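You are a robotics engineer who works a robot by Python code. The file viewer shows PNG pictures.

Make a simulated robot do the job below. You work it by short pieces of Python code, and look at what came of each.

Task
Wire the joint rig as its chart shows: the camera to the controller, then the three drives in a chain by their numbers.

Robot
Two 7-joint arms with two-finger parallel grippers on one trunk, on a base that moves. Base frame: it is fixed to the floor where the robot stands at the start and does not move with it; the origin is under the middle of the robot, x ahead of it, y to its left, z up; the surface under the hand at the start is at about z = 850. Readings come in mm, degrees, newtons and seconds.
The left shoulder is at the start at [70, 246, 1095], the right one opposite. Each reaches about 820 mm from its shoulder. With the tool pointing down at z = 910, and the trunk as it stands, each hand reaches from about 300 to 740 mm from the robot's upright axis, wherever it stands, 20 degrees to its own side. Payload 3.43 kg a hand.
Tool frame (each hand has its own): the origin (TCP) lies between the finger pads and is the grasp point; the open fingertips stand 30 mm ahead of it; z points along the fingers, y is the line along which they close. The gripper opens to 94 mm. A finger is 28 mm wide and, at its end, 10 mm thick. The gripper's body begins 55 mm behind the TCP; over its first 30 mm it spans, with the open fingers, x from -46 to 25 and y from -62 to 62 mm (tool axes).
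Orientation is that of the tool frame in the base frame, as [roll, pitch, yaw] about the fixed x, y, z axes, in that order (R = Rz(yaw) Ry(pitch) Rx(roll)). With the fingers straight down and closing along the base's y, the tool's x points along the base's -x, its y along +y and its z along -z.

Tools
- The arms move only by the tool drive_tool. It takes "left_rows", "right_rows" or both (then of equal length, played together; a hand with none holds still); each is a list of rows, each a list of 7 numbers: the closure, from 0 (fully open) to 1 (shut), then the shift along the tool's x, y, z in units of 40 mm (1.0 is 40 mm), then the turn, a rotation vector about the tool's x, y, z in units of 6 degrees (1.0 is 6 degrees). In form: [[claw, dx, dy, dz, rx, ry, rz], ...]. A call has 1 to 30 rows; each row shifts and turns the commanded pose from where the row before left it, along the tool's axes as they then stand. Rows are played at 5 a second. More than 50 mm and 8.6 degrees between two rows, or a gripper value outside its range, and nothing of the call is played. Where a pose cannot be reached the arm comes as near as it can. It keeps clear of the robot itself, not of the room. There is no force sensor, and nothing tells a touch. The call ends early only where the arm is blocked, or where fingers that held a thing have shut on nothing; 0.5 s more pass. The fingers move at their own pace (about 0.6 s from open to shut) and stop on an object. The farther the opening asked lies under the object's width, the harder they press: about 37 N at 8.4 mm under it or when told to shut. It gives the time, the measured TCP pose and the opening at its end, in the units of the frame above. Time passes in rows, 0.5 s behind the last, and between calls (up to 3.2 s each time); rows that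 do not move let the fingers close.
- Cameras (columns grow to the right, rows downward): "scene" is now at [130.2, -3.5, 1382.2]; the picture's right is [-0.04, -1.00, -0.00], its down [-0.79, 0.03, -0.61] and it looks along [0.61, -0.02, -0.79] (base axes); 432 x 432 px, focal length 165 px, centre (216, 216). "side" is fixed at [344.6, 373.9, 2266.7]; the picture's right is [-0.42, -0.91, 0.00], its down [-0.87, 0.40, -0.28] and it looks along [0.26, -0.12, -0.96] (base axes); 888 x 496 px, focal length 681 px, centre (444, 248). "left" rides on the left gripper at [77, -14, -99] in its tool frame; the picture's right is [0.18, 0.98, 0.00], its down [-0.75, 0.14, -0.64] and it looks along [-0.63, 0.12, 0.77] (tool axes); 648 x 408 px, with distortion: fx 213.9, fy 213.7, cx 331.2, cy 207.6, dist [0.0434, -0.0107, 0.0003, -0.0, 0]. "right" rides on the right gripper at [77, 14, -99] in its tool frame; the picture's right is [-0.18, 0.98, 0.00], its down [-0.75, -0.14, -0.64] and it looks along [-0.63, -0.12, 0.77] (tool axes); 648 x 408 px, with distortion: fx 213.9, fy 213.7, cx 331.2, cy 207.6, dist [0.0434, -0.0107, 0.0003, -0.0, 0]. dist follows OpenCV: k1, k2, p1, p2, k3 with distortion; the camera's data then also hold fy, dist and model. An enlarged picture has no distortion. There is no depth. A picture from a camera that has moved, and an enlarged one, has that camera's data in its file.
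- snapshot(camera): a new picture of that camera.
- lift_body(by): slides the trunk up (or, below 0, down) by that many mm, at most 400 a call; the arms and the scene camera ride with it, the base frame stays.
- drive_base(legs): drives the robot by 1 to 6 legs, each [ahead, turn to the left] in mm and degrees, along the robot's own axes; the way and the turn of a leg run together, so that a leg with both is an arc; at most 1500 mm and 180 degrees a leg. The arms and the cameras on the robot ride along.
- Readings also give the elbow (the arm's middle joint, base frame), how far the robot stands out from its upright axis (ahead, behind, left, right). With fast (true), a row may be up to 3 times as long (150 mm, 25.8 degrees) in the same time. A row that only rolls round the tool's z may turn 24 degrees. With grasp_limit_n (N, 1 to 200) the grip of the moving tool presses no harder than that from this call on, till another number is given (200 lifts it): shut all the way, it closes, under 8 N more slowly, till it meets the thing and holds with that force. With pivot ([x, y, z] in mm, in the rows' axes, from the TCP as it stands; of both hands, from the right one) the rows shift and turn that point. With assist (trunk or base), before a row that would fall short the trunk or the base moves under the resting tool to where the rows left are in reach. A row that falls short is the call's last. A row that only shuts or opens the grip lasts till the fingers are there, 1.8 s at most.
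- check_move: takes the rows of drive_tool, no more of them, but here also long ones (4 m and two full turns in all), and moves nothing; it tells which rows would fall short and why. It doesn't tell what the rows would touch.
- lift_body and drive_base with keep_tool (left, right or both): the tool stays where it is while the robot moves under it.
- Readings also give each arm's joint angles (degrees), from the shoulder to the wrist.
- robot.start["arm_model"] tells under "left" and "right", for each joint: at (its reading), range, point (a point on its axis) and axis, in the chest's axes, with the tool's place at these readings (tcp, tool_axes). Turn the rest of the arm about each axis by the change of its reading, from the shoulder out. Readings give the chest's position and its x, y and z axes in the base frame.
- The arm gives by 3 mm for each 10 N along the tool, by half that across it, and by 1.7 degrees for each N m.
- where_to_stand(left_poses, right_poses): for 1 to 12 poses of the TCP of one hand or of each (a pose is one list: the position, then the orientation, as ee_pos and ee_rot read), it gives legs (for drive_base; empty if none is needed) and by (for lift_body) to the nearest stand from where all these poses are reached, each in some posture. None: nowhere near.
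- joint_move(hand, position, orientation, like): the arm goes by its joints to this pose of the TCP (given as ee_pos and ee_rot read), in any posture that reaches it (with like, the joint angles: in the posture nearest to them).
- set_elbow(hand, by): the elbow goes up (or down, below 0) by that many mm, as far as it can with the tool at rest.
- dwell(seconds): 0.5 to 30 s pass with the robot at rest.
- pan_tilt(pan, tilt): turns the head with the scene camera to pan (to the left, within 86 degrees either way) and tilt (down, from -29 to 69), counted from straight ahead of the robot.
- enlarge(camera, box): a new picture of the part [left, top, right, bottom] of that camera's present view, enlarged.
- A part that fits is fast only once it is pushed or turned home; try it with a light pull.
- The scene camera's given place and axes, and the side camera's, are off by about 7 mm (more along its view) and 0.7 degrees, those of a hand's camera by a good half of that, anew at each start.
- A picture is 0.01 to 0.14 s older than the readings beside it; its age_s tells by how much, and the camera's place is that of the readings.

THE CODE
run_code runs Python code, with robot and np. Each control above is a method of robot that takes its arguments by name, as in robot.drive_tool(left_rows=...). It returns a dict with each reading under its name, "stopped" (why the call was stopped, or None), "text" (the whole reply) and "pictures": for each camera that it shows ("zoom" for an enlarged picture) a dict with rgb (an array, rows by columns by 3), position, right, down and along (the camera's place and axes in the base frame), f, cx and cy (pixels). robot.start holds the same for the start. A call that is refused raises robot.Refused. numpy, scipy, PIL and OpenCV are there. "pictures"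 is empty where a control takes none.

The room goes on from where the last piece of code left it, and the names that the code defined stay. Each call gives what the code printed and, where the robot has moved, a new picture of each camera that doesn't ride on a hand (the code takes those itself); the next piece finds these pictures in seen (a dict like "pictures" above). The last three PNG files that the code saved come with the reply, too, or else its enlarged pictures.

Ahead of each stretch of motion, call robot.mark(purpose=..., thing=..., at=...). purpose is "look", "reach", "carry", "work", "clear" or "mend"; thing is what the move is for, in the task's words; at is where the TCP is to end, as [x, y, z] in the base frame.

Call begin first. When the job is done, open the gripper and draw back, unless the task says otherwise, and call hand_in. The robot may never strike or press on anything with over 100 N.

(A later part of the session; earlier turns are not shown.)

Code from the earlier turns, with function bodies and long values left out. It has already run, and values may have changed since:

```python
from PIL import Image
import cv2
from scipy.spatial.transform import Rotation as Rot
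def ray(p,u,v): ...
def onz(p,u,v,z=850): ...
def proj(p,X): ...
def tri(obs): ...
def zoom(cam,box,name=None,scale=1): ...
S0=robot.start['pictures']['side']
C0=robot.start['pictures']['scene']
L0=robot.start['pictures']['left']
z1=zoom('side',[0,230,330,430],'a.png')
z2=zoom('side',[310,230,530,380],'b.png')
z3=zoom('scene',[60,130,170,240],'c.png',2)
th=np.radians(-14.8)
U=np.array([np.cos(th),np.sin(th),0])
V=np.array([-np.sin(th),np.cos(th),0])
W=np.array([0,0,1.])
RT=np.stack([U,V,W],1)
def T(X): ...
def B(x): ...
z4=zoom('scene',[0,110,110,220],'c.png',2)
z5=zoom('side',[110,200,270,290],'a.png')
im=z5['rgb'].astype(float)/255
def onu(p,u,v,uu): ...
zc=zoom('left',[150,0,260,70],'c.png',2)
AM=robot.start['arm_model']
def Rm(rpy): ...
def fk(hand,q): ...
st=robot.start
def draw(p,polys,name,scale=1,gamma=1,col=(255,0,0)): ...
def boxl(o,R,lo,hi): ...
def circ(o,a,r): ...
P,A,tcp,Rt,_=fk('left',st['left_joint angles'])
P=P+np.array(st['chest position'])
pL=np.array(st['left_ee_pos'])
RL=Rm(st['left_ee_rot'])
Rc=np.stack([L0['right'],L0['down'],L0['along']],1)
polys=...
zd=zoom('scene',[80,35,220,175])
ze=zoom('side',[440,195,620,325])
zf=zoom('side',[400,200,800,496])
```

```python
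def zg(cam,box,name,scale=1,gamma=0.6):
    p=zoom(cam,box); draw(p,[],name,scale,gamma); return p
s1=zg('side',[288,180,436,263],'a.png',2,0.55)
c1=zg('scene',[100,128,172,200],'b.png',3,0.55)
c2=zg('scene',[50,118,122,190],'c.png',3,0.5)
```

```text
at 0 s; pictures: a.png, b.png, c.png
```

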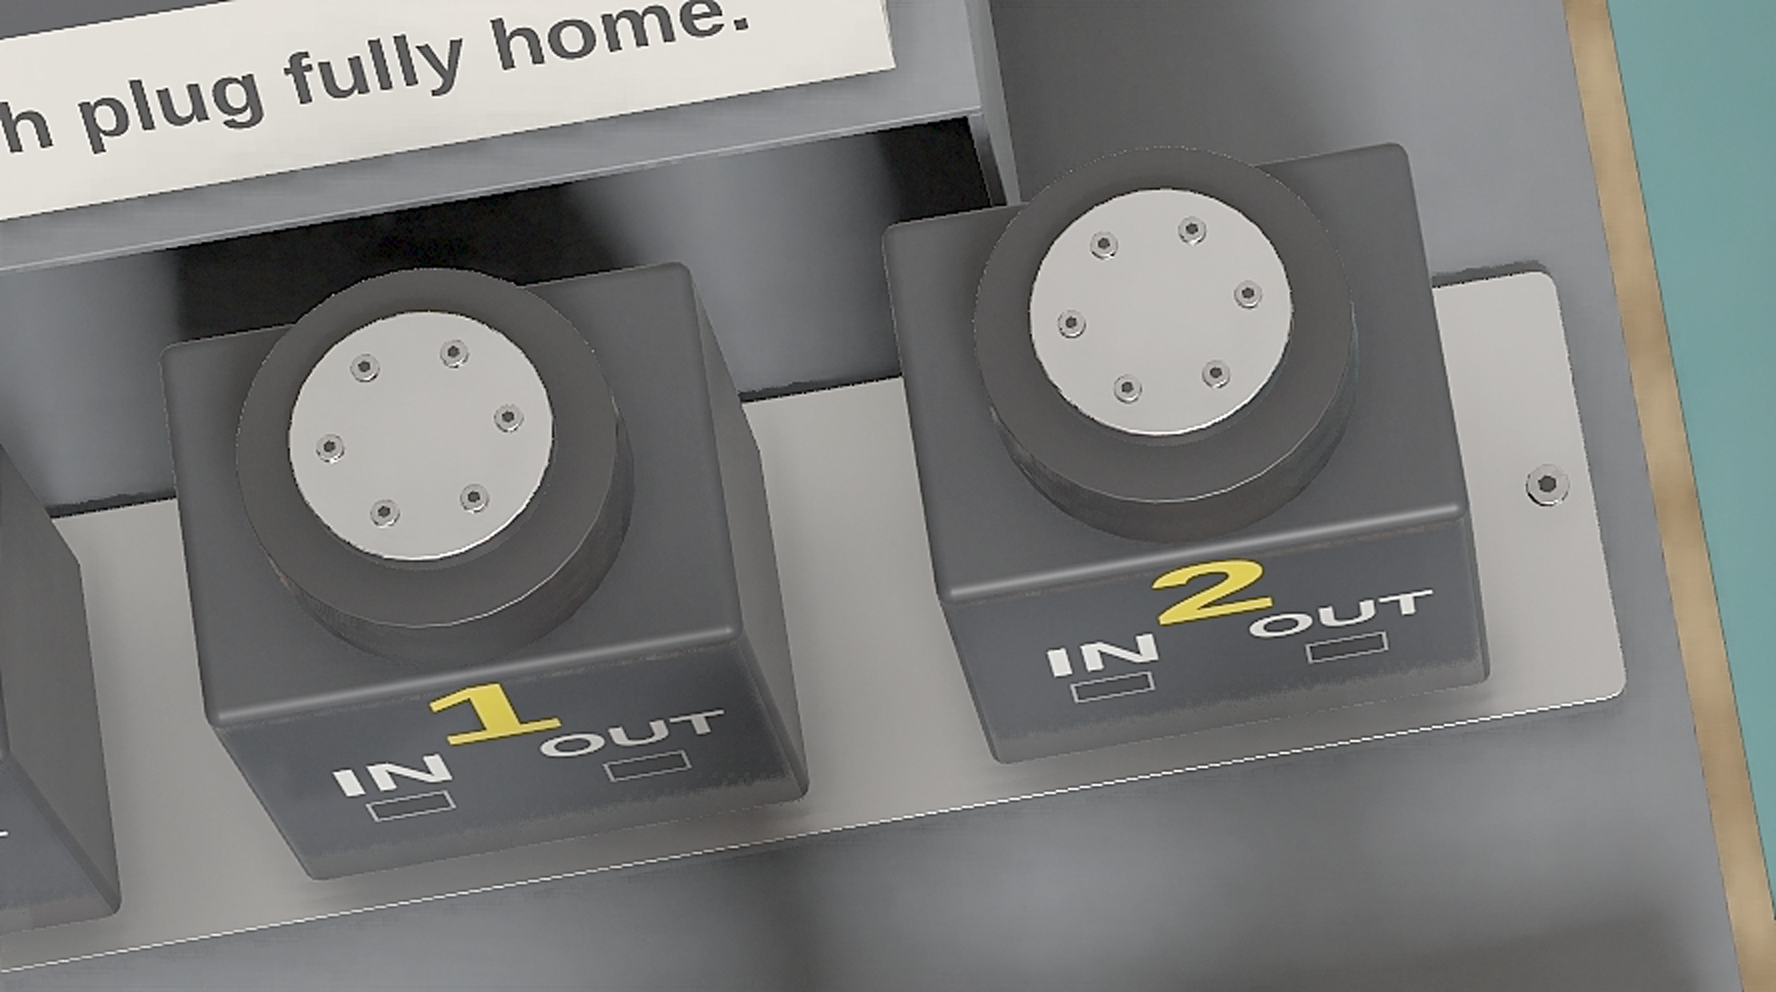

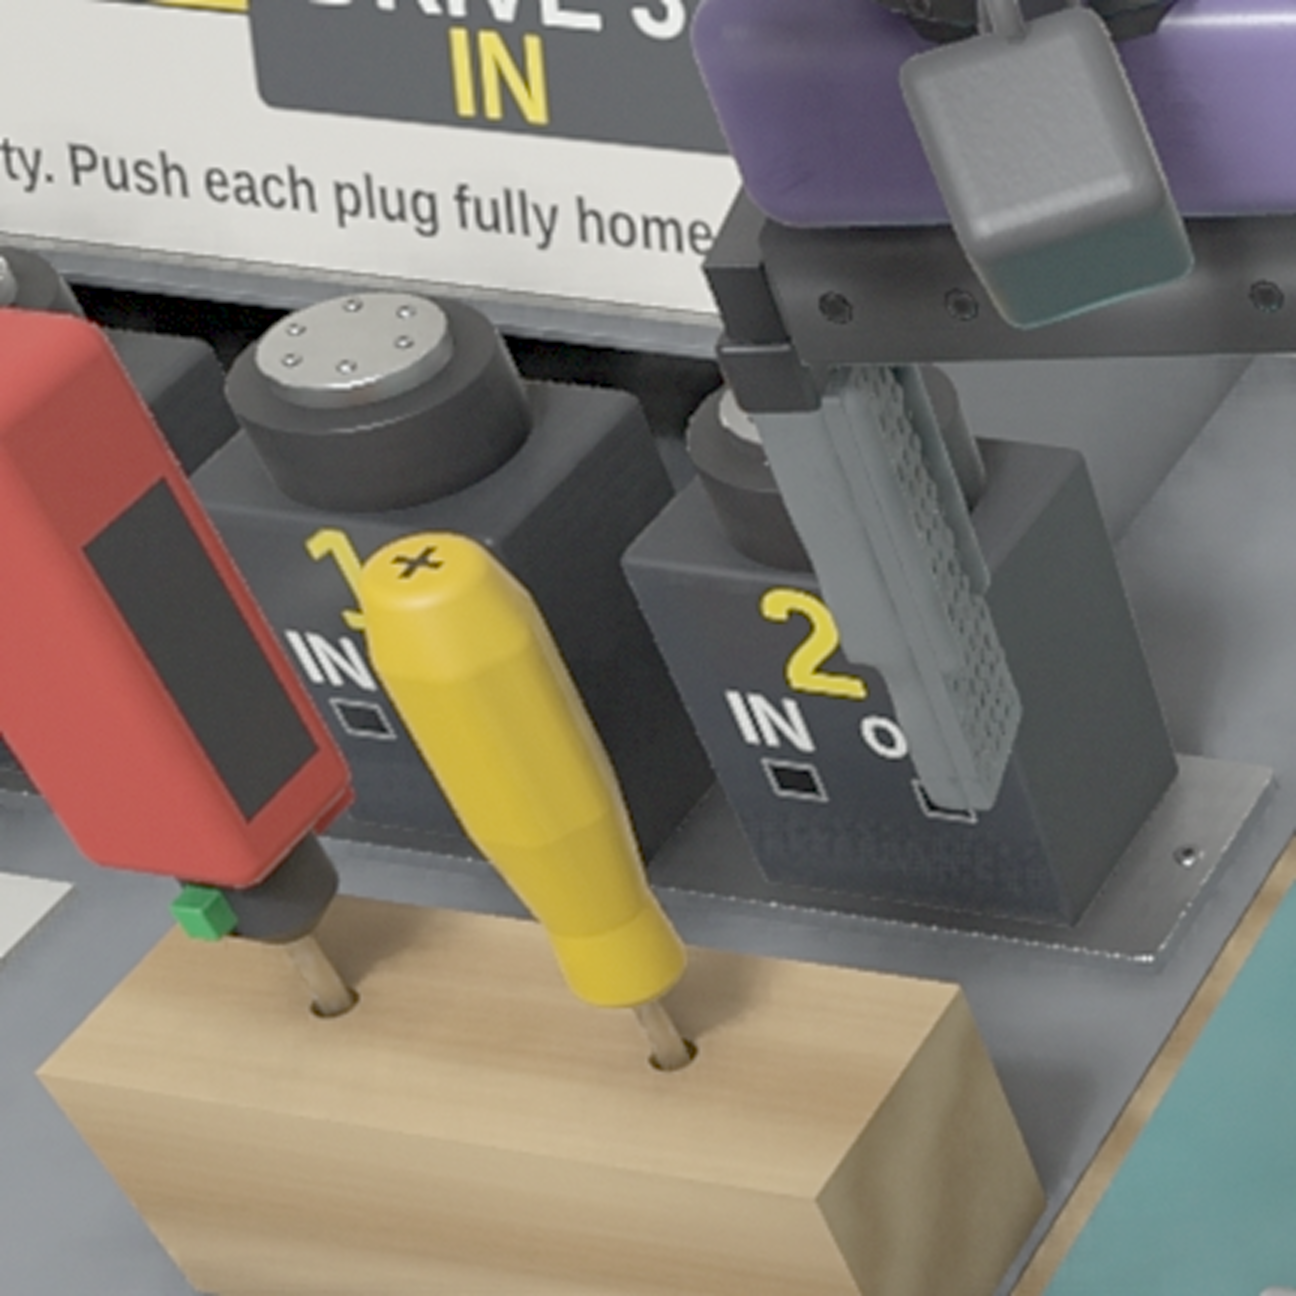

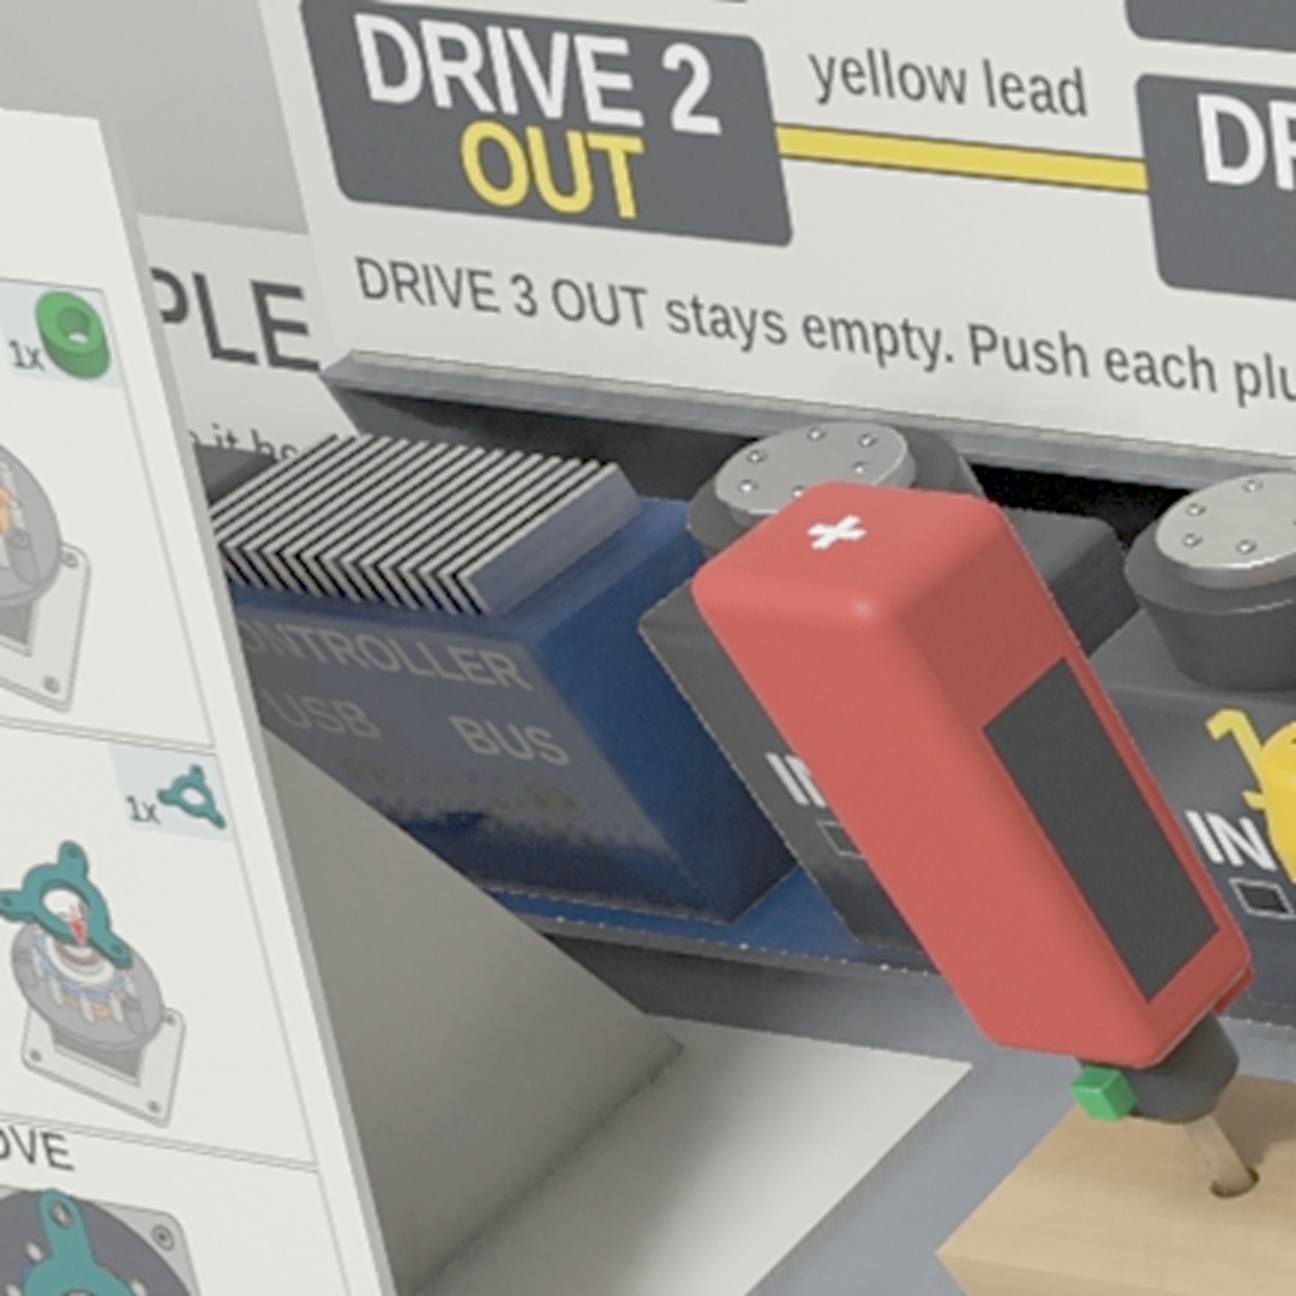

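```python
plugs0=dict(y1L=(466,213),y1R=(686,174),y2L=(556,212),y2R=(771,177),wL=(586,284),wR=(740,256),y3L=(405,358),y3R=(640,317))
PZ={};tiles=[];tiles2=[];PC={}
for n,(u,v) in plugs0.items():
    p=zoom('side',[u-37,v-21,u+37,v+21]);PZ[n]=p
    t=p['rgb'][98:398,204:684].copy();cv2.putText(t,n,(5,25),0,1,(255,255,255),2);tiles.append(t)
    c=proj(C0,onz(S0,u,v,860));p=zoom('scene',[c[0]-18,c[1]-18,c[0]+18,c[1]+18]);PC[n]=p
    t=p['rgb'].copy();cv2.putText(t,n,(5,25),0,1,(255,255,255),2);tiles2.append(t)
Image.fromarray(np.vstack([np.hstack(tiles[i:i+2]) for i in range(0,8,2)])).save('a.png')
Image.fromarray(np.vstack([np.hstack(tiles2[i:i+4]) for i in range(0,8,4)])).save('b.png')
l1=zg('left',[150,100,480,290],'c.png',2,0.7)
```

```text
at 0 s; pictures: a.png, b.png, c.png
```

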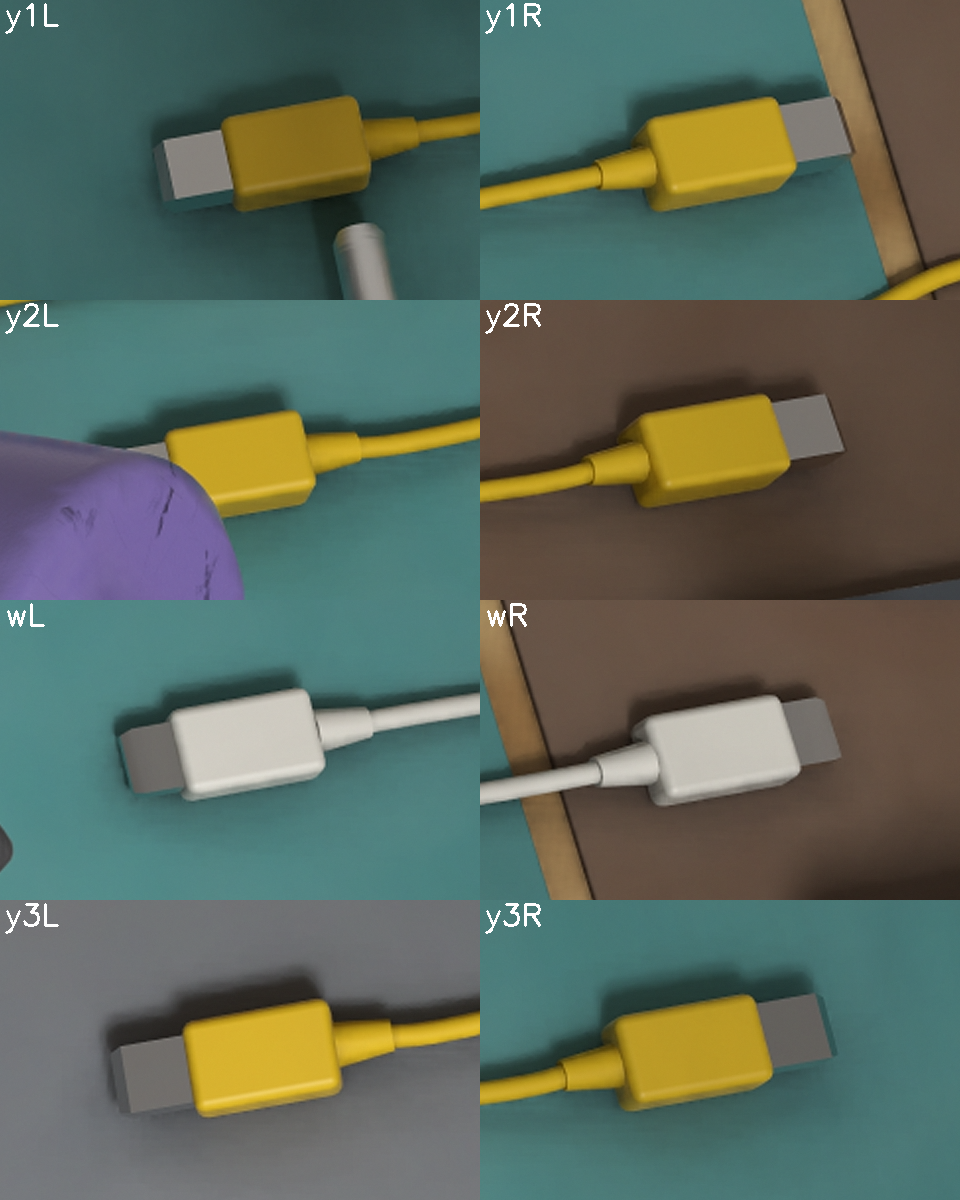

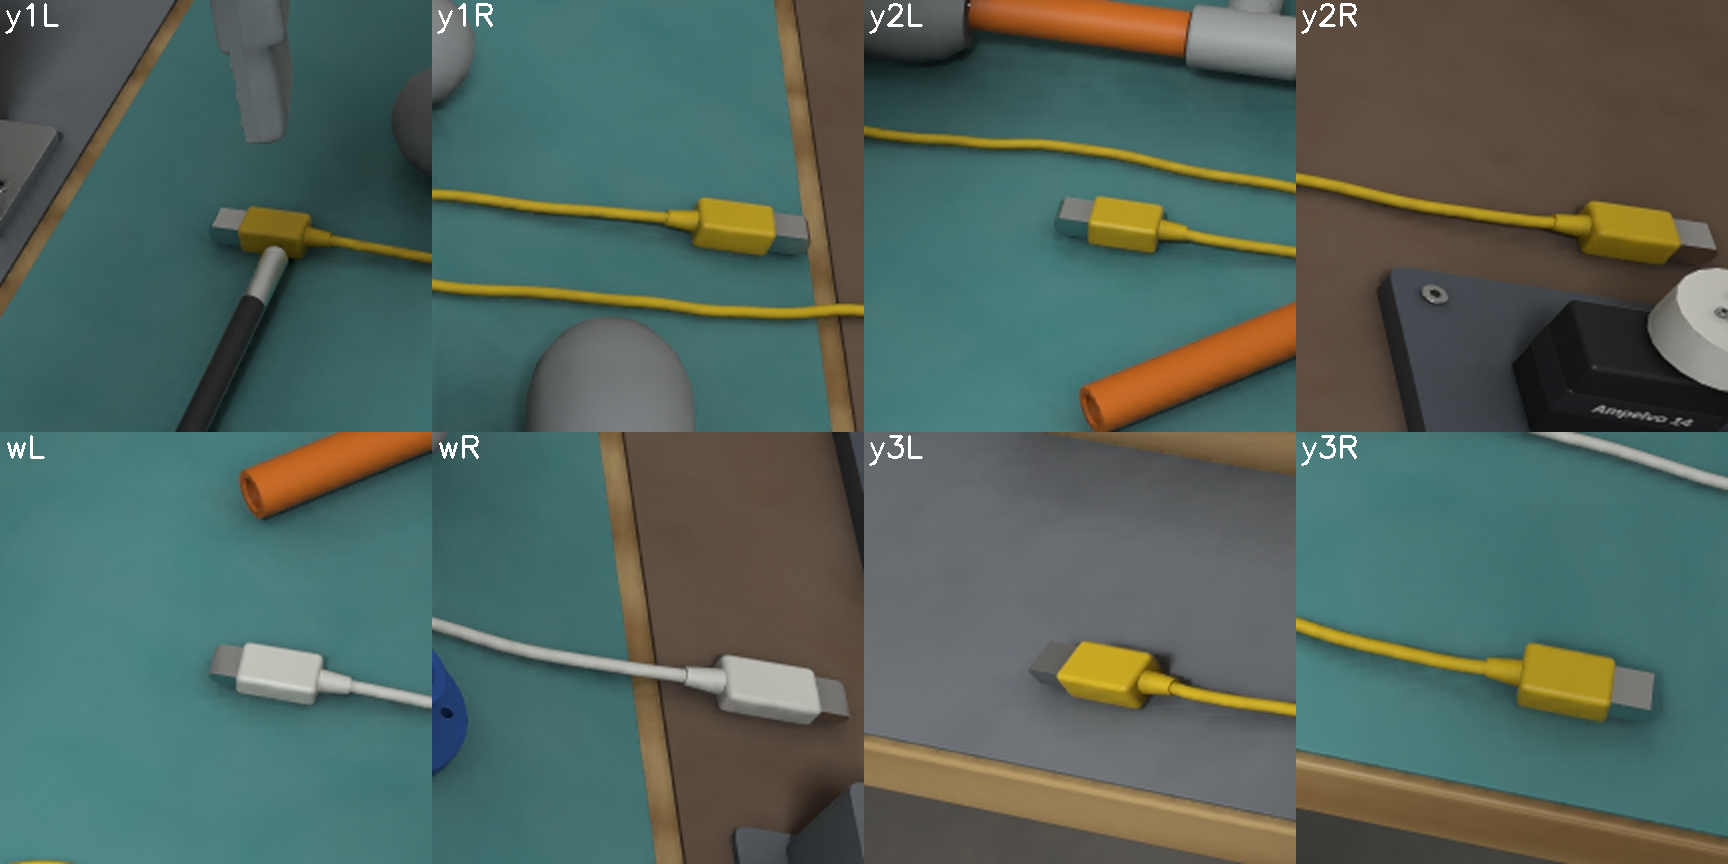

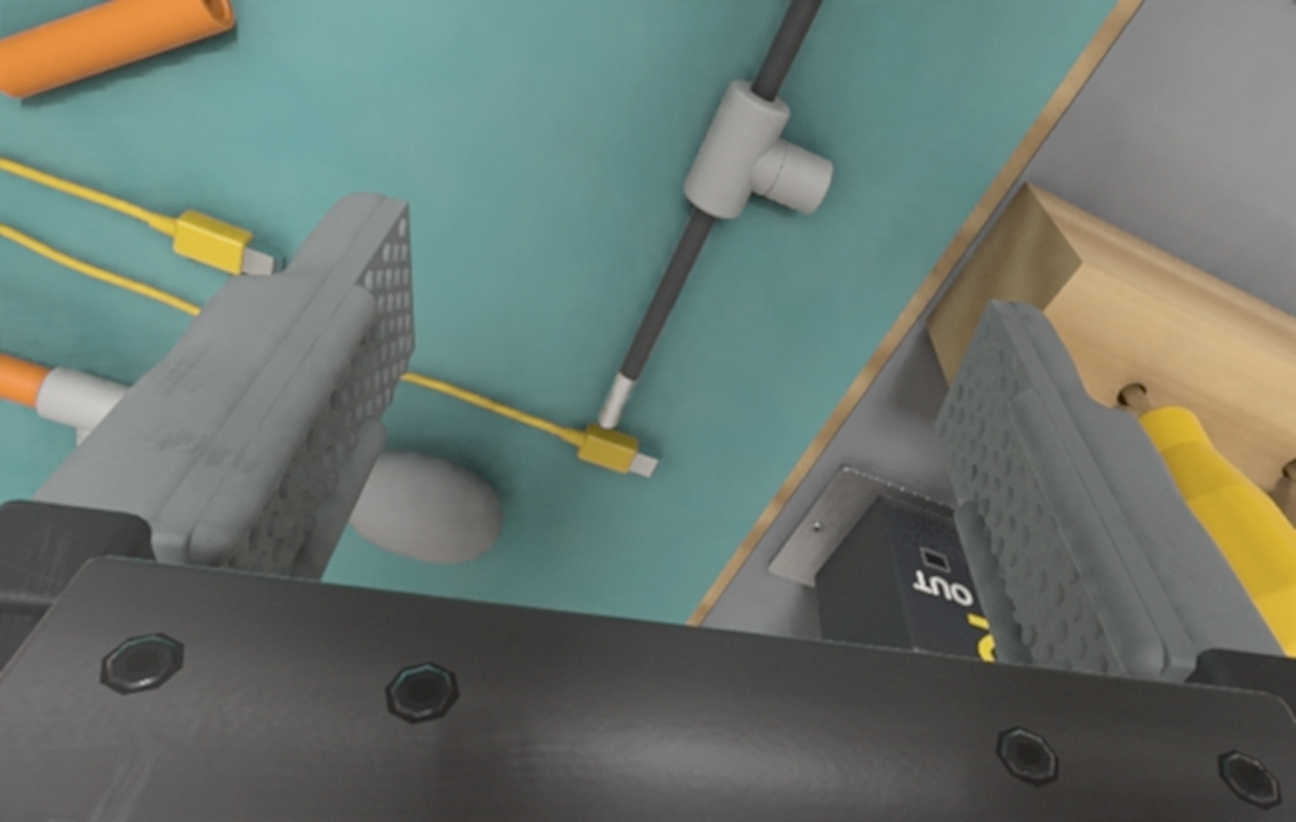

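```python
from scipy.optimize import least_squares
def corr(p,d):
    # d: shift(3) in camera axes mm, rotvec(3) deg in camera axes
    R=np.stack([p['right'],p['down'],p['along']],1).astype(float)
    u_,_,vt=np.linalg.svd(R);R=u_@vt
    q={k:v for k,v in p.items()};q['position']=np.array(p['position'],float)+R@d[:3]
    R=R@Rot.from_rotvec(np.radians(d[3:6])).as_matrix();q['right'],q['down'],q['along']=R.T
    return q
OB=[]
def ob(n,cam,p,u,v,s=1): OB.append((n,cam,{k:v_ for k,v_ in p.items() if k!='rgb'},(u+.5)/s,(v+.5)/s))
for n,a,b in [('y1L',(296,145),(275,221)),('y1R',(242,142),(305,213)),('y2L',(240,157),(263,211)),('y2R',(234,138),(337,218)),('wL',(247,137.5),(280,233.5)),('wR',(243,142),(340,248)),('y3L',(261,151),(240,231)),('y3R',(214,145),(272,239))]:
    ob(n,'side',PZ[n],a[0]+204,a[1]+98);ob(n,'scene',PC[n],*b)
ob('y1L','left',l1,608,456,2);ob('y2L','left',l1,211,249,2);ob('wL','left',zc,443,186,2)
for i,(a,b) in enumerate(zip([(365,367),(453,352),(508,417),(473,497),(384,512),(329,446)],[(352,305),(405,311),(404,341),(346,365),(290,358),(295,329)])):
    ob('d1s%d'%i,'side',s1,*a,2);ob('d1s%d'%i,'scene',c1,*b,3)
for n,a,b in [('pscrew',(1547,484),(1187,853)),('d2in',(1112,687),(794,779)),('d1in',(411,806),(362,719)),('d2out',(1347,647),(944,801)),('d2TFL',(940,598),(624,556)),('d2TBR',(1406,143),(1082,448)),('d2BFR',(1490,683),(1073,925))]:
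    ob(n,'side',s1,*a,2);ob(n,'scene',c1,*b,3)
ob('pscrew','left',l1,818,525,2);ob('d2out','left',l1,935,558,2)
ob('bTFR','left',l1,1080,262,2);ob('bTFR','scene',c1,817,1199,3);ob('bTFR','side',z2,510,238)
ob('bTBR','scene',c1,959,985,3);ob('bTBR','side',z2,492,123);ob('bTFL','scene',c1,37,1073,3);ob('bTFL','side',z2,203,288)
ob('yel','scene',c1,418,561,3);ob('yel','side',z2,412,146);ob('red','scene',c2,835,531,3);ob('red','side',z2,250,153)
for n,b,a in [('chartBL',(352,351),(259,112)),('riser',(325,373),(250,134)),('d3s5',(756,455),(789,154)),('d3s4',(748,486),(814,184)),('d3s0',(816,433),(807,117)),('d3s1',(868,439),(848,110)),('d3s2',(860,467),(873,140)),('signTR',(98,118),(813,345)),('bus',(550,798),(598,358)),('usb',(368,771),(441,385)),('finFR',(468,573),(584,288))]:
    ob(n,'side',z5,*a);ob(n,'scene',c2,*b,3)
ob('signFR','scene',z4,590,750,2);ob('signFR','side',z1,736,332);ob('signBR','scene',c2,972,1066,3);ob('signBR','side',z1,710,112)
names=sorted(set(o[0] for o in OB));cams=['side','scene','left']
X0=np.array([tri([(o[2],o[3],o[4]) for o in OB if o[0]==n])[0] for n in names])
def res(x):
    D={c:x[6*i:6*i+6] for i,c in enumerate(cams)};t=np.radians(x[18]);X=dict(zip(names,x[19:].reshape(-1,3)));r=[]
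    Uu=np.array([np.cos(t),np.sin(t),0])
    for n,c,p,u,v in OB:
        r+=list((proj(corr(p,D[c]),X[n])-[u,v])/(1.5 if c=='side' else 0.7))
    for c in cams: r+=list(D[c]/(np.array([4,4,6,.4,.4,.4])*(0.55 if c=='left' else 1)))
    for g in (['y1L','y1R','y2L','y2R','y3L','y3R'],['wL','wR'],['d2in','d1in','d2out'],[n for n in names if n[:3] in('d1s','d3s')],['bTFR','bTBR','bTFL']):
        z=np.array([X[n][2] for n in g]);r+=list((z-z.mean())/0.2)
    for g in (['d2in','d1in','d2out'],['d1s2','d1s5','d3s2','d3s5']):
        z=np.array([X[n]@Uu for n in g]);r+=list((z-z.mean())/0.1)
    return np.array(r)
s=least_squares(res,np.r_[np.zeros(18),-14.8,X0.ravel()],loss='soft_l1')
np.set_printoptions(precision=2)
print(s.x[:18].reshape(3,6),s.x[18],np.sqrt(np.mean(s.fun**2)))
DC={c:s.x[6*i:6*i+6] for i,c in enumerate(cams)}
th=np.radians(s.x[18]);U=np.array([np.cos(th),np.sin(th),0]);V=np.array([-np.sin(th),np.cos(th),0]);RT=np.stack([U,V,W],1)
XP=dict(zip(names,s.x[19:].reshape(-1,3)))
for n in names: print(n,XP[n],T(XP[n]))
```

```text
[[ 1.38 -1.31 -1.18 -0.17  0.27  0.06]
 [ 2.07  1.63 19.17  0.01 -0.97 -0.06]
 [ 1.23  0.4  -1.19 -0.13 -0.01  0.13]] -14.497783691472721 0.6572443039233246
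bTBR [667.47 239.36 922.95] [586.3  398.84 922.95]
bTFL [647.08 439.05 922.92] [516.56 587.06 922.92]
bTFR [600.36 255.81 922.88] [517.2  397.96 922.88]
bus [864.6  642.49 898.74] [676.22 838.47 898.74]
chartBL [980.59 709.82 964.62] [771.67 932.71 964.62]
d1in [810.18 432.13 898.11] [676.2  621.19 898.11]
d1s0 [853.61 406.87 987.29] [724.57 607.61 987.29]
d1s1 [849.96 392.63 987.29] [724.6  592.91 987.29]
d1s2 [835.64 388.48 987.29] [711.78 585.3  987.29]
d1s3 [825.14 399.03 987.3 ] [698.97 592.89 987.3 ]
d1s4 [828.84 413.53 987.32] [698.92 607.86 987.32]
d1s5 [843.12 417.41 987.28] [711.78 615.18 987.28]
d2BFR [762.76 248.11 862.09] [676.36 431.16 862.09]
d2TBR [828.56 230.46 958.31] [744.48 430.55 958.31]
d2TFL [787.28 334.31 957.47] [678.52 520.76 957.47]
d2in [779.12 312.03 898.12] [676.2  497.14 898.12]
d2out [768.64 271.52 898.09] [676.19 455.3  898.09]
d3s0 [884.54 526.98 987.31] [724.45 731.63 987.31]
d3s1 [880.94 512.56 987.29] [724.57 716.78 987.29]
d3s2 [866.68 508.56 987.33] [711.77 709.33 987.33]
d3s4 [859.72 533.45 987.28] [698.8  731.69 987.28]
d3s5 [874.21 537.65 987.31] [711.77 739.39 987.31]
finFR [868.92 625.4  960.82] [684.69 823.01 960.82]
pscrew [793.22 223.42 860.49] [712.03 414.88 860.49]
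red [ 669.34  380.27 1078.37] [ 552.83  535.72 1078.37]
riser [974.9  716.42 961.56] [764.51 937.66 961.56]
signBR [798.56 526.08 856.17] [641.43 709.24 856.17]
signFR [614.38 573.29 858.63] [451.29 708.84 858.63]
signTR [ 757.92  535.77 1117.05] [ 599.66  708.45 1117.05]
usb [879.4  699.29 898.94] [676.34 897.17 898.94]
wL [515.78 -46.23 861.66] [510.93  84.37 861.66]
wR [ 431.89 -374.86  861.66] [ 511.98 -254.81  861.66]
y1L [760.02 109.88 865.03] [708.31 296.65 865.03]
y1R [ 643.74 -363.56  865.08] [ 714.26 -190.83  865.08]
y2L [682.72 -58.89 865.09] [675.72 113.9  865.09]
y2R [ 560.32 -530.39  865.11] [ 675.26 -373.23  865.11]
y3L [530.07 364.17 865.09] [422.02 485.27 865.09]
y3R [ 407.27 -108.23  865.06] [421.4   -2.83 865.06]
yel [ 643.6   296.78 1048.62] [ 548.81  448.45 1048.62]
at 0 s; pictures: none, as the robot has not moved
```

```python
c3=zg('scene',[0,170,230,400],'a.png',2,0.55)
c4=zg('scene',[202,170,432,400],'b.png',2,0.55)
s2=zg('side',[380,330,676,496],'c.png',1,0.55)
Sc=corr(S0,DC['side']);Cc=corr(C0,DC['scene'])
def onv(p,u,v,vv):
    o,d=ray(p,u,v); return T(o+d*(vv-o@V)/(d@V))
print('chartTL',onv(Sc,91.5,90.5,932.7),'chartBR',T(onz(corr(s1,DC['side']),893/2,68/2,964.6)))
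print('signTL',T(onz(corr(z1,DC['side']),34,183,1117)),'signFL',T(onz(corr(z1,DC['side']),225,424,858)))
for uv in [(134,424),(453,368),(742,318)]: print(T(onz(Sc,*uv,852)))
```

```text
chartTL [ 922.    932.7  1219.44] chartBR [771.34 514.67 964.6 ]
signTL [ 600.29 1125.99 1117.  ] signFL [ 451.22 1127.3   858.  ]
[ 391.06 1046.43  852.  ]
[386.91 395.33 852.  ]
[ 381.47 -222.41  852.  ]
at 0 s; pictures: a.png, b.png, c.png
```

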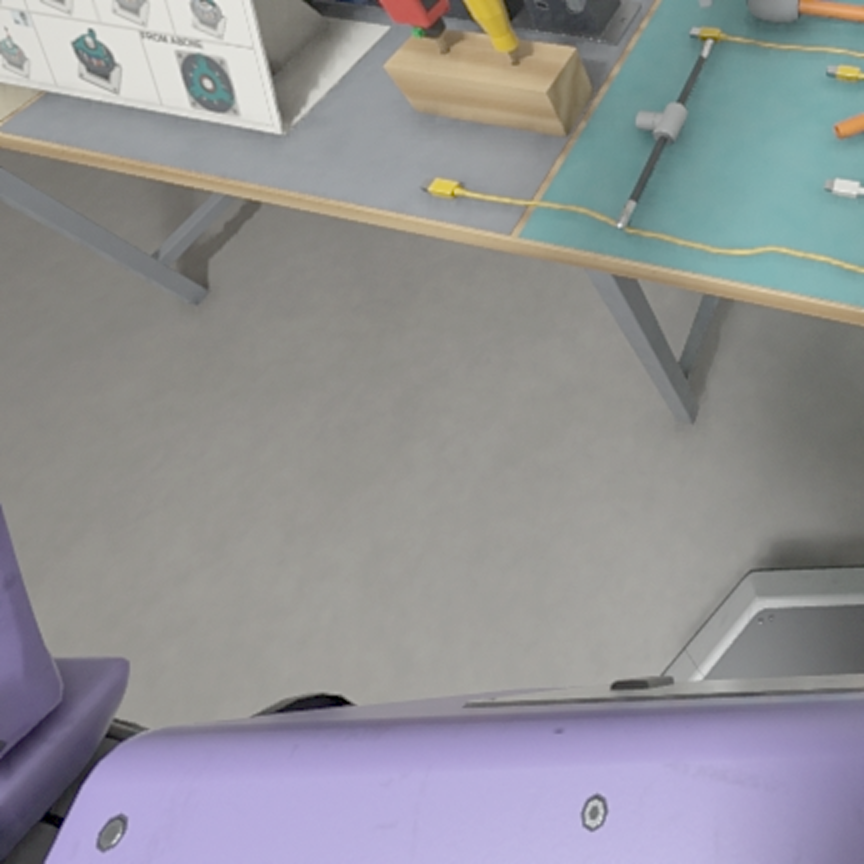

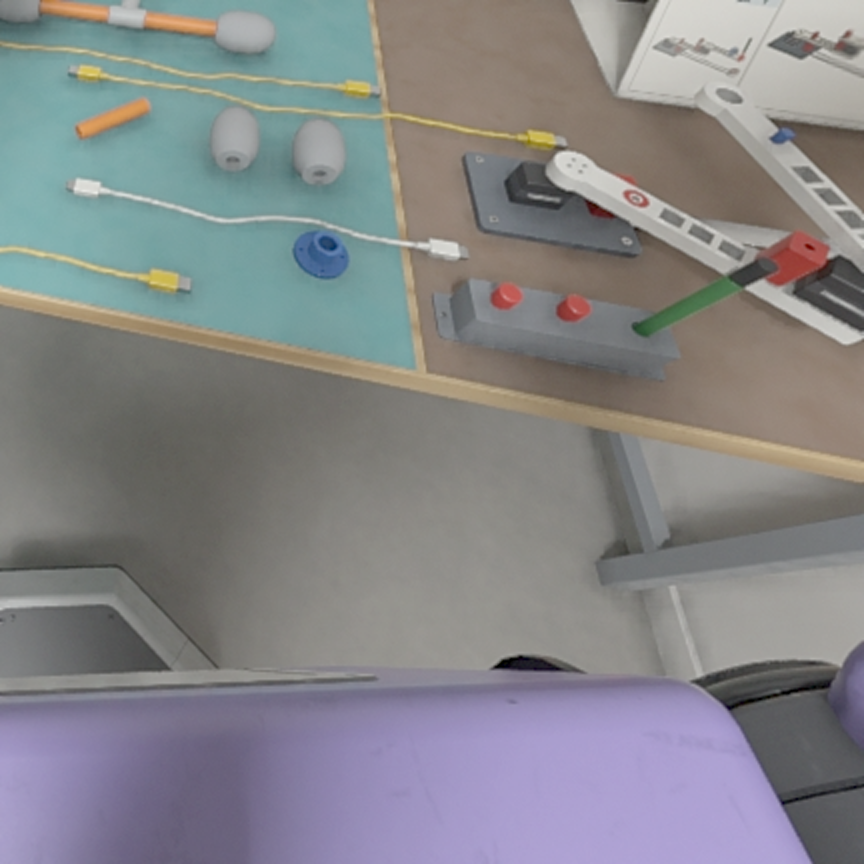

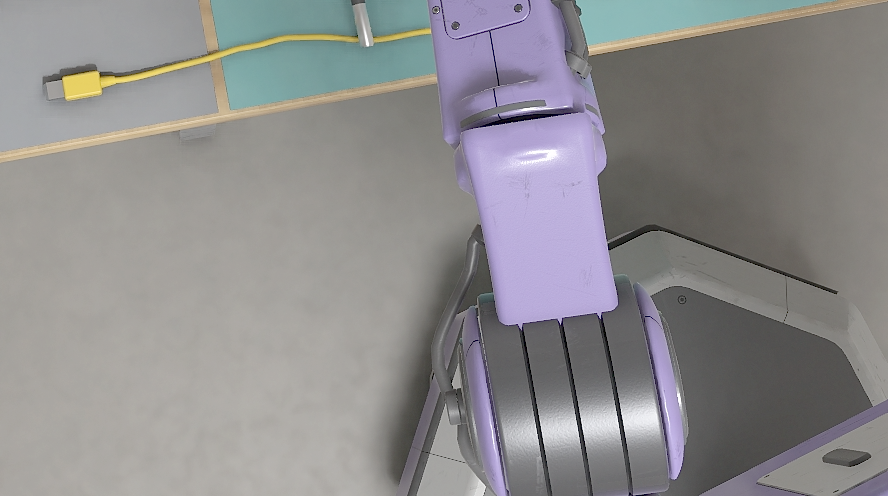

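```python
print('legs',T(onz(corr(c3,DC['scene']),685/2,422/2,0)),T(onz(corr(c3,DC['scene']),195/2,303/2,0)),T(onz(corr(c4,DC['scene']),605/2,586/2,0)),T(onz(corr(s2,DC['side']),197,139,0)))
print('base',tri([(corr(c3,DC['scene']),752/2,571/2),(corr(s2,DC['side']),652,227)]),tri([(corr(c4,DC['scene']),122/2,567/2),(corr(s2,DC['side']),842,294)]))
for z in (100,200): print(onz(corr(s2,DC['side']),400,494,z),onz(corr(s2,DC['side']),435,382,z),onz(corr(s2,DC['side']),610,245,z))
print(st['text'])
import inspect
print([m for m in dir(robot) if not m.startswith('_')])
draw(corr(zd,DC['scene']),polys,'a.png',2,0.7)
draw(corr(l1,DC['left']),polys[-8:],'b.png',2,0.7)
zg('side',[690,230,888,330],'c.png',2,0.7)
```

```text
legs [458.14 396.87   0.  ] [ 462.02 1660.7     0.  ] [ 455.53 -912.18   -0.  ] [452.07 394.21   0.  ]
base (array([238.89,  37.32, 716.57]), [40.16, 40.16]) (array([188.85, -49.5 , 837.59]), [1.8, 1.8])
[123.35 235.4  100.  ] [204.73 155.27 100.  ] [250.17 -70.63 100.  ]
[133.56 241.71 200.  ] [211.19 165.28 200.  ] [254.54 -50.2  200.  ]
time: 0.0
left_ee_pos: [570.2, 123.0, 1082.4]
left_ee_rot: [180.0, 0.1, -180.0]
left_gripper_width: 94.2
left_joint angles: [146.4, -1.9, 19.1, 70.6, 18.3, -92.0, 46.5]
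left_elbow: [254.0, 229.3, 1318.2]
right_ee_pos: [322.1, -646.1, 1072.2]
right_ee_rot: [179.9, 0.0, -180.0]
right_gripper_width: 93.9
right_joint angles: [159.5, 16.6, -60.5, 84.9, 34.9, -84.3, -40.5]
right_elbow: [176.9, -352.1, 1343.0]
trunk travel left (down, up): [-675.0, 165.0]
robot x, y, heading: [1.0, -4.0, 0.1]
stands out: [629.0, 272.0, 309.0, 709.0]
chest position: [0.3, 2.0, 1094.8]
chest axes: [[1.0, 0.0, -0.0001], [0.0, 1.0, 0.0002], [0.0001, -0.0002, 1.0]]
head pan, tilt: [-2.3, 52.1]
['Refused', 'start']
at 0 s; pictures: a.png, b.png, c.png
```

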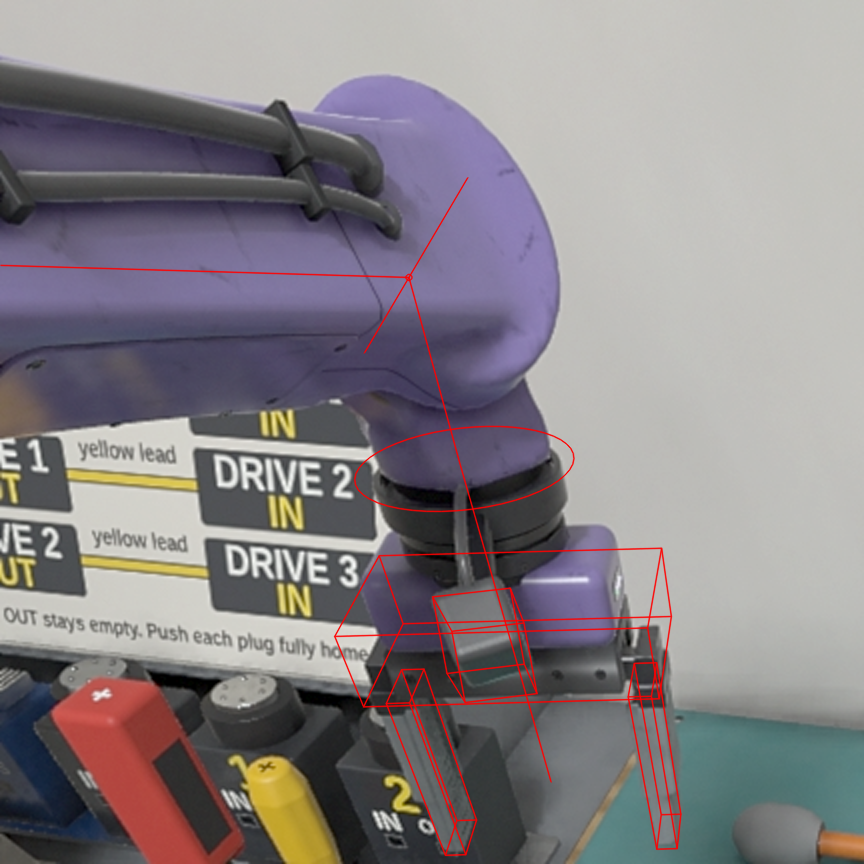

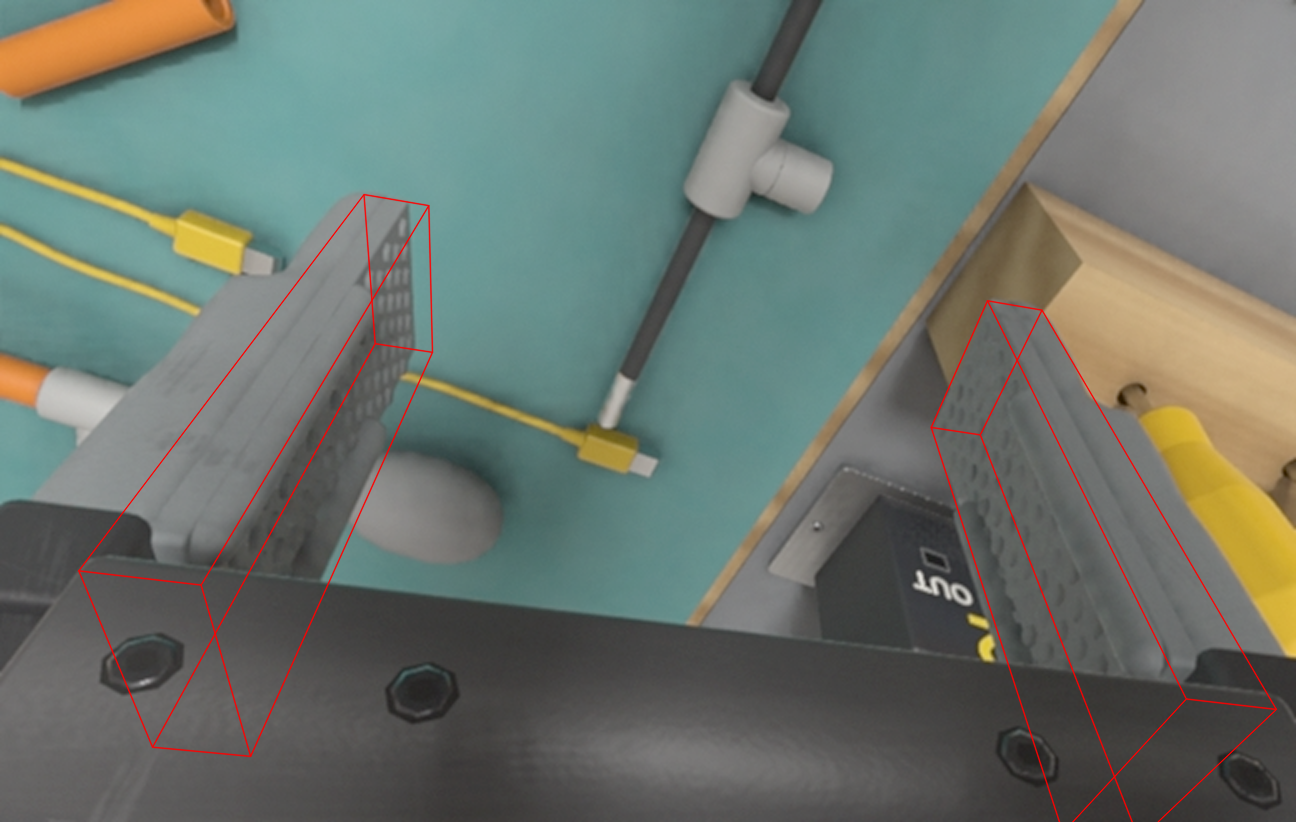

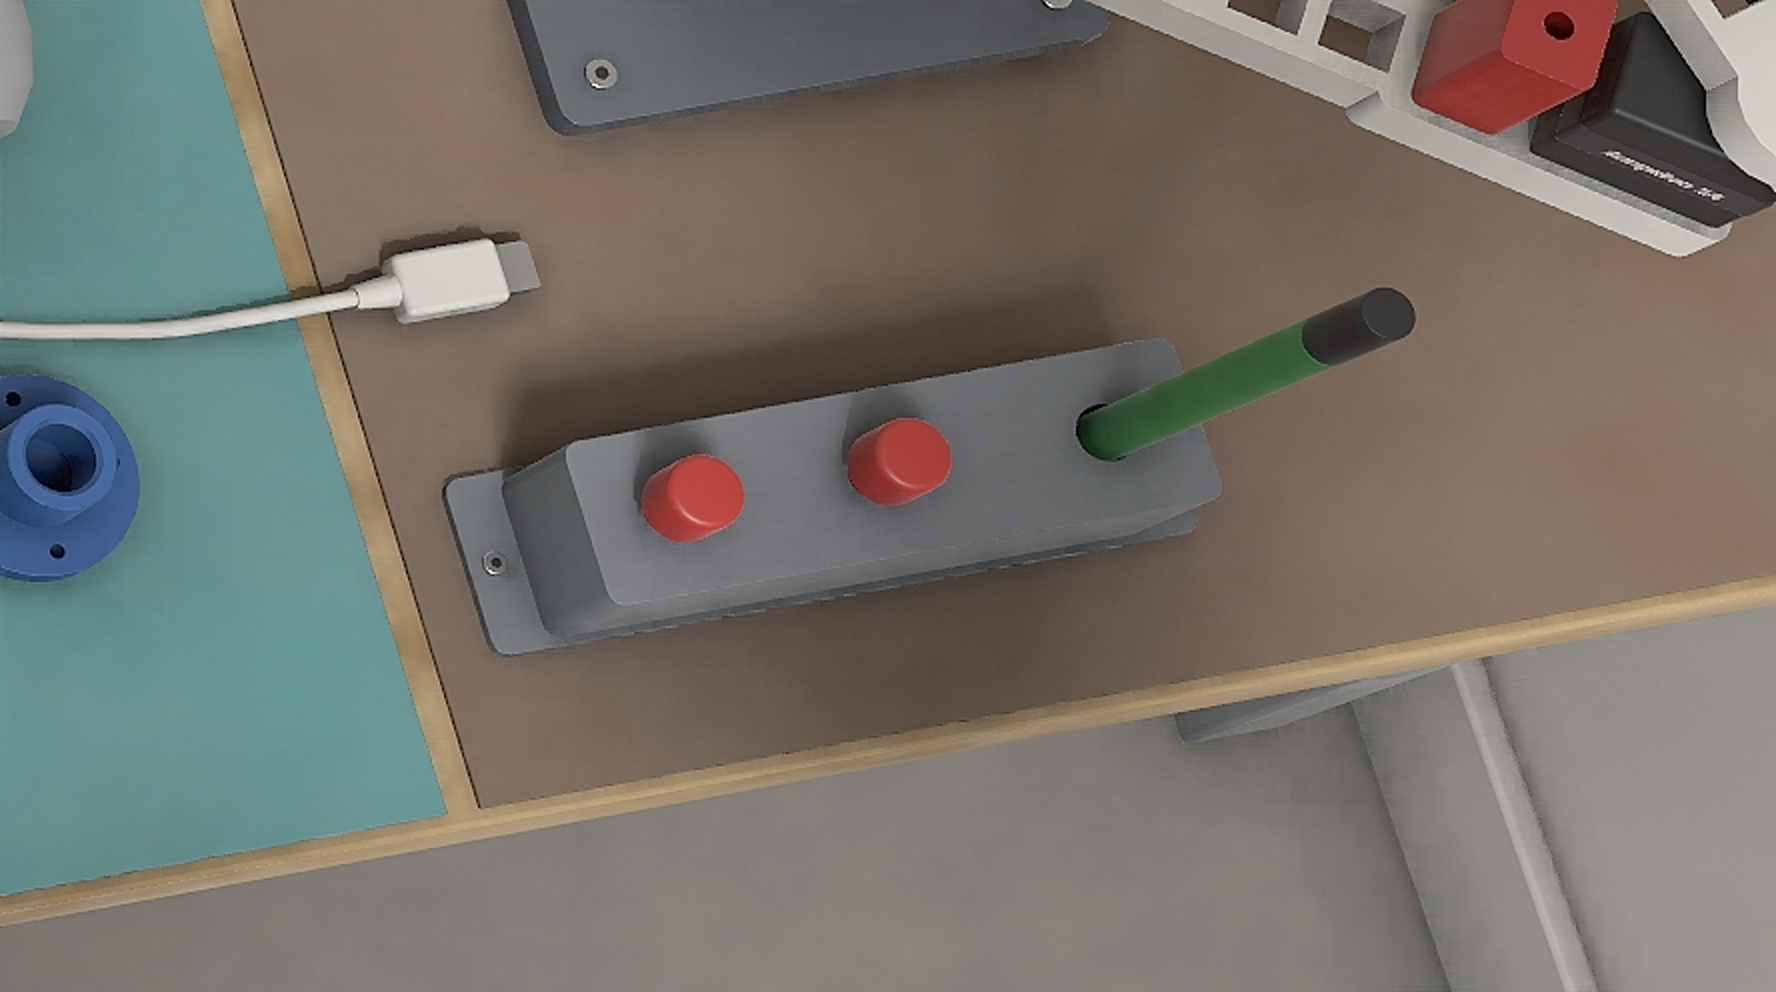

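```python
def Rz(a): return Rot.from_euler('z',a,degrees=True).as_matrix()
def toolR(yaw,al):
    # table frame; yaw = direction of the plug tip (0 = into the rig), al = lean of the tool's top toward the tip
    a=np.radians(al);x=np.array([np.cos(a),0,-np.sin(a)]);z=np.array([-np.sin(a),0,-np.cos(a)])
    return Rz(yaw)@np.stack([x,np.cross(z,x),z],1)
def ik(hand,p,R,q0,up=0.0,reg=0.002):
    lo,hi=np.array(AM[hand]['range']).T;q0=np.clip(q0,lo+1,hi-1)
    def f(q):
        P,A,t,Rt,_=fk(hand,q)
        return np.r_[t-p,200*Rot.from_matrix(Rt@R.T).as_rotvec(),reg*(q-q0),up*(P[3][2]-400)]
    s=least_squares(f,q0,bounds=(lo,hi));return s.x,np.linalg.norm(s.fun[:6])
def chest(stand,p,R):
    u,v,h,z=stand;Rb=Rz(h);return Rb.T@(np.array(p)-[u,v,z]),Rb.T@R
def armT(hand,q,stand):
    u,v,h,z=stand;P,A,t,Rt,_=fk(hand,q);Rb=Rz(h);return P@Rb.T+[u,v,z],A@Rb.T
def dsign(X):
    a=np.array([453.5,856.]);b=np.array([603.,1115.]);x=np.array([X[0],X[2]]);t=np.clip((x-a)@(b-a)/((b-a)@(b-a)),0,1)
    d=np.linalg.norm(x-a-t*(b-a));dv=max(708-X[1],X[1]-1128,0);return np.hypot(d,dv)
def fore_clear(P,A):
    w=P[5];a=A[4]*np.sign(A[4]@(P[3]-w))
    return min(dsign(w+a*s) for s in np.arange(20,300,5.)),dsign(w),a
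QL=np.array(st['left_joint angles']);QR=np.array(st['right_joint angles'])
for stand,cases in [((200,920,0,1250),[('left',981),('right',897),('right',800)]),((130,920,0,1250),[('left',981),('right',897),('right',800)]),((200,730,0,1250),[('left',838),('right',621),('left',745),('right',455)]),((140,600,0,1250),[('left',745),('right',455)])]:
  for hand,v in cases:
    R=toolR(0,6);p=np.array([642,v,898])-26*R[:,2]
    for q0 in ([140,0,10,100,20,-50,-130],[140,0,10,100,-170,50,50]):
        q0=np.array(q0,float)
        if hand=='right': q0=q0*[1,1,-1,1,1,1,-1]
        q,e=ik(hand,*chest(stand,p,R),q0,up=0.02);P,A=armT(hand,q,stand)
        print(stand,hand,v,q.round(),round(e,1),P[3].round(),np.round(fore_clear(P,A)[:2]),A[5])
```

```text
(200, 920, 0, 1250) left 981 [ 128.  -20.   15.   98.   15.  -39. -149.] 0.1 [ 499. 1059. 1394.] [54. 61.] [-0.39 -0.74  0.54]
(200, 920, 0, 1250) left 981 [ 130.  -23.   11.  101. -164.   36.   -7.] 18.8 [ 490. 1048. 1399.] [49. 56.] [-0.06  0.9   0.43]
(200, 920, 0, 1250) right 897 [131. -23.  13. 104.  49. -28. 172.] 50.3 [ 488.  793. 1401.] [32. 39.] [-0.09 -0.74 -0.67]
(200, 920, 0, 1250) right 897 [ 130.  -23.   14.   99. -164.   35.   -4.] 29.9 [ 491.  794. 1396.] [47. 54.] [ 0.03  0.93 -0.38]
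(200, 920, 0, 1250) right 800 [131. -23.   3. 106.  47. -35. 172.] 19.5 [ 489.  789. 1403.] [45. 52.] [-0.13 -0.82 -0.56]
(200, 920, 0, 1250) right 800 [ 131.  -23.    5.  103. -164.   37.  -12.] 2.1 [ 491.  789. 1400.] [53. 61.] [ 0.13  0.85 -0.51]
(130, 920, 0, 1250) left 981 [ 119.  -19.   10.   79.   17.  -51. -147.] 0.1 [ 451. 1066. 1358.] [48. 61.] [-0.41 -0.73  0.55]
(130, 920, 0, 1250) left 981 [ 122.  -23.    3.   85. -164.   46.  -13.] 26.8 [ 441. 1052. 1367.] [40. 52.] [-0.16  0.9   0.41]
(130, 920, 0, 1250) right 897 [124. -23.   6.  90.  50. -36. 172.] 60.8 [ 436.  790. 1374.] [19. 30.] [-0.04 -0.72 -0.69]
(130, 920, 0, 1250) right 897 [ 122.  -23.    7.   84. -164.   44.  -10.] 38.0 [ 441.  790. 1364.] [37. 49.] [ 0.13  0.93 -0.35]
(130, 920, 0, 1250) right 800 [124. -23.  -4.  92.  51. -43. 172.] 30.3 [ 439.  785. 1373.] [34. 44.] [-0.1  -0.8  -0.59]
(130, 920, 0, 1250) right 800 [ 122.  -23.   -3.   87. -164.   48.  -18.] 9.7 [ 442.  786. 1367.] [45. 58.] [ 0.22  0.85 -0.49]
(200, 730, 0, 1250) left 838 [ 129.  -15.   12.  102.   13.  -36. -155.] 0.1 [ 504.  894. 1402.] [55. 61.] [-0.31 -0.78  0.54]
(200, 730, 0, 1250) left 838 [ 131.  -23.    6.  103. -164.   37.  -11.] 5.6 [ 490.  860. 1401.] [53. 60.] [-0.11  0.86  0.49]
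(200, 730, 0, 1250) right 621 [131. -23.   4. 106.  47. -34. 172.] 23.0 [ 489.  599. 1404.] [119. 123.] [-0.13 -0.81 -0.57]
(200, 730, 0, 1250) right 621 [ 131.  -23.    6.  103. -164.   37.  -11.] 5.1 [ 490.  600. 1401.] [107. 110.] [ 0.11  0.86 -0.49]
(200, 730, 0, 1250) left 745 [ 126.  -23.   19.   92.   11.  -42. -140.] 0.1 [ 498.  854. 1383.] [54. 61.] [-0.5  -0.66  0.56]
(200, 730, 0, 1250) left 745 [ 129.  -23.   15.   98. -164.   35.   -3.] 32.5 [ 492.  856. 1395.] [47. 54.] [-0.02  0.93  0.37]
(200, 730, 0, 1250) right 455 [129.  -4.  -7. 107.  25. -34. 172.] 0.1 [ 513.  500. 1409.] [253. 260.] [-0.17 -0.86 -0.48]
(200, 730, 0, 1250) right 455 [ 128.   -8.   -9.  107. -164.   35.  -32.] 0.1 [ 513.  518. 1406.] [249. 260.] [ 0.4   0.73 -0.55]
(140, 600, 0, 1250) left 745 [ 123.  -11.    7.   90.   14.  -45. -158.] 0.1 [ 465.  790. 1379.] [51. 61.] [-0.28 -0.8   0.53]
(140, 600, 0, 1250) left 745 [ 123.  -23.   -4.   90. -164.   48.  -19.] 2.0 [ 450.  736. 1372.] [49. 61.] [-0.23  0.82  0.52]
(140, 600, 0, 1250) right 455 [124. -23.  -6.  94.  51. -44. 172.] 20.8 [ 448.  464. 1376.] [271. 278.] [-0.12 -0.82 -0.56]
(140, 600, 0, 1250) right 455 [ 123.  -23.   -4.   90. -164.   48.  -19.] 1.8 [ 450.  465. 1372.] [256. 262.] [ 0.23  0.82 -0.52]
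at 0 s; pictures: none, as the robot has not moved
```

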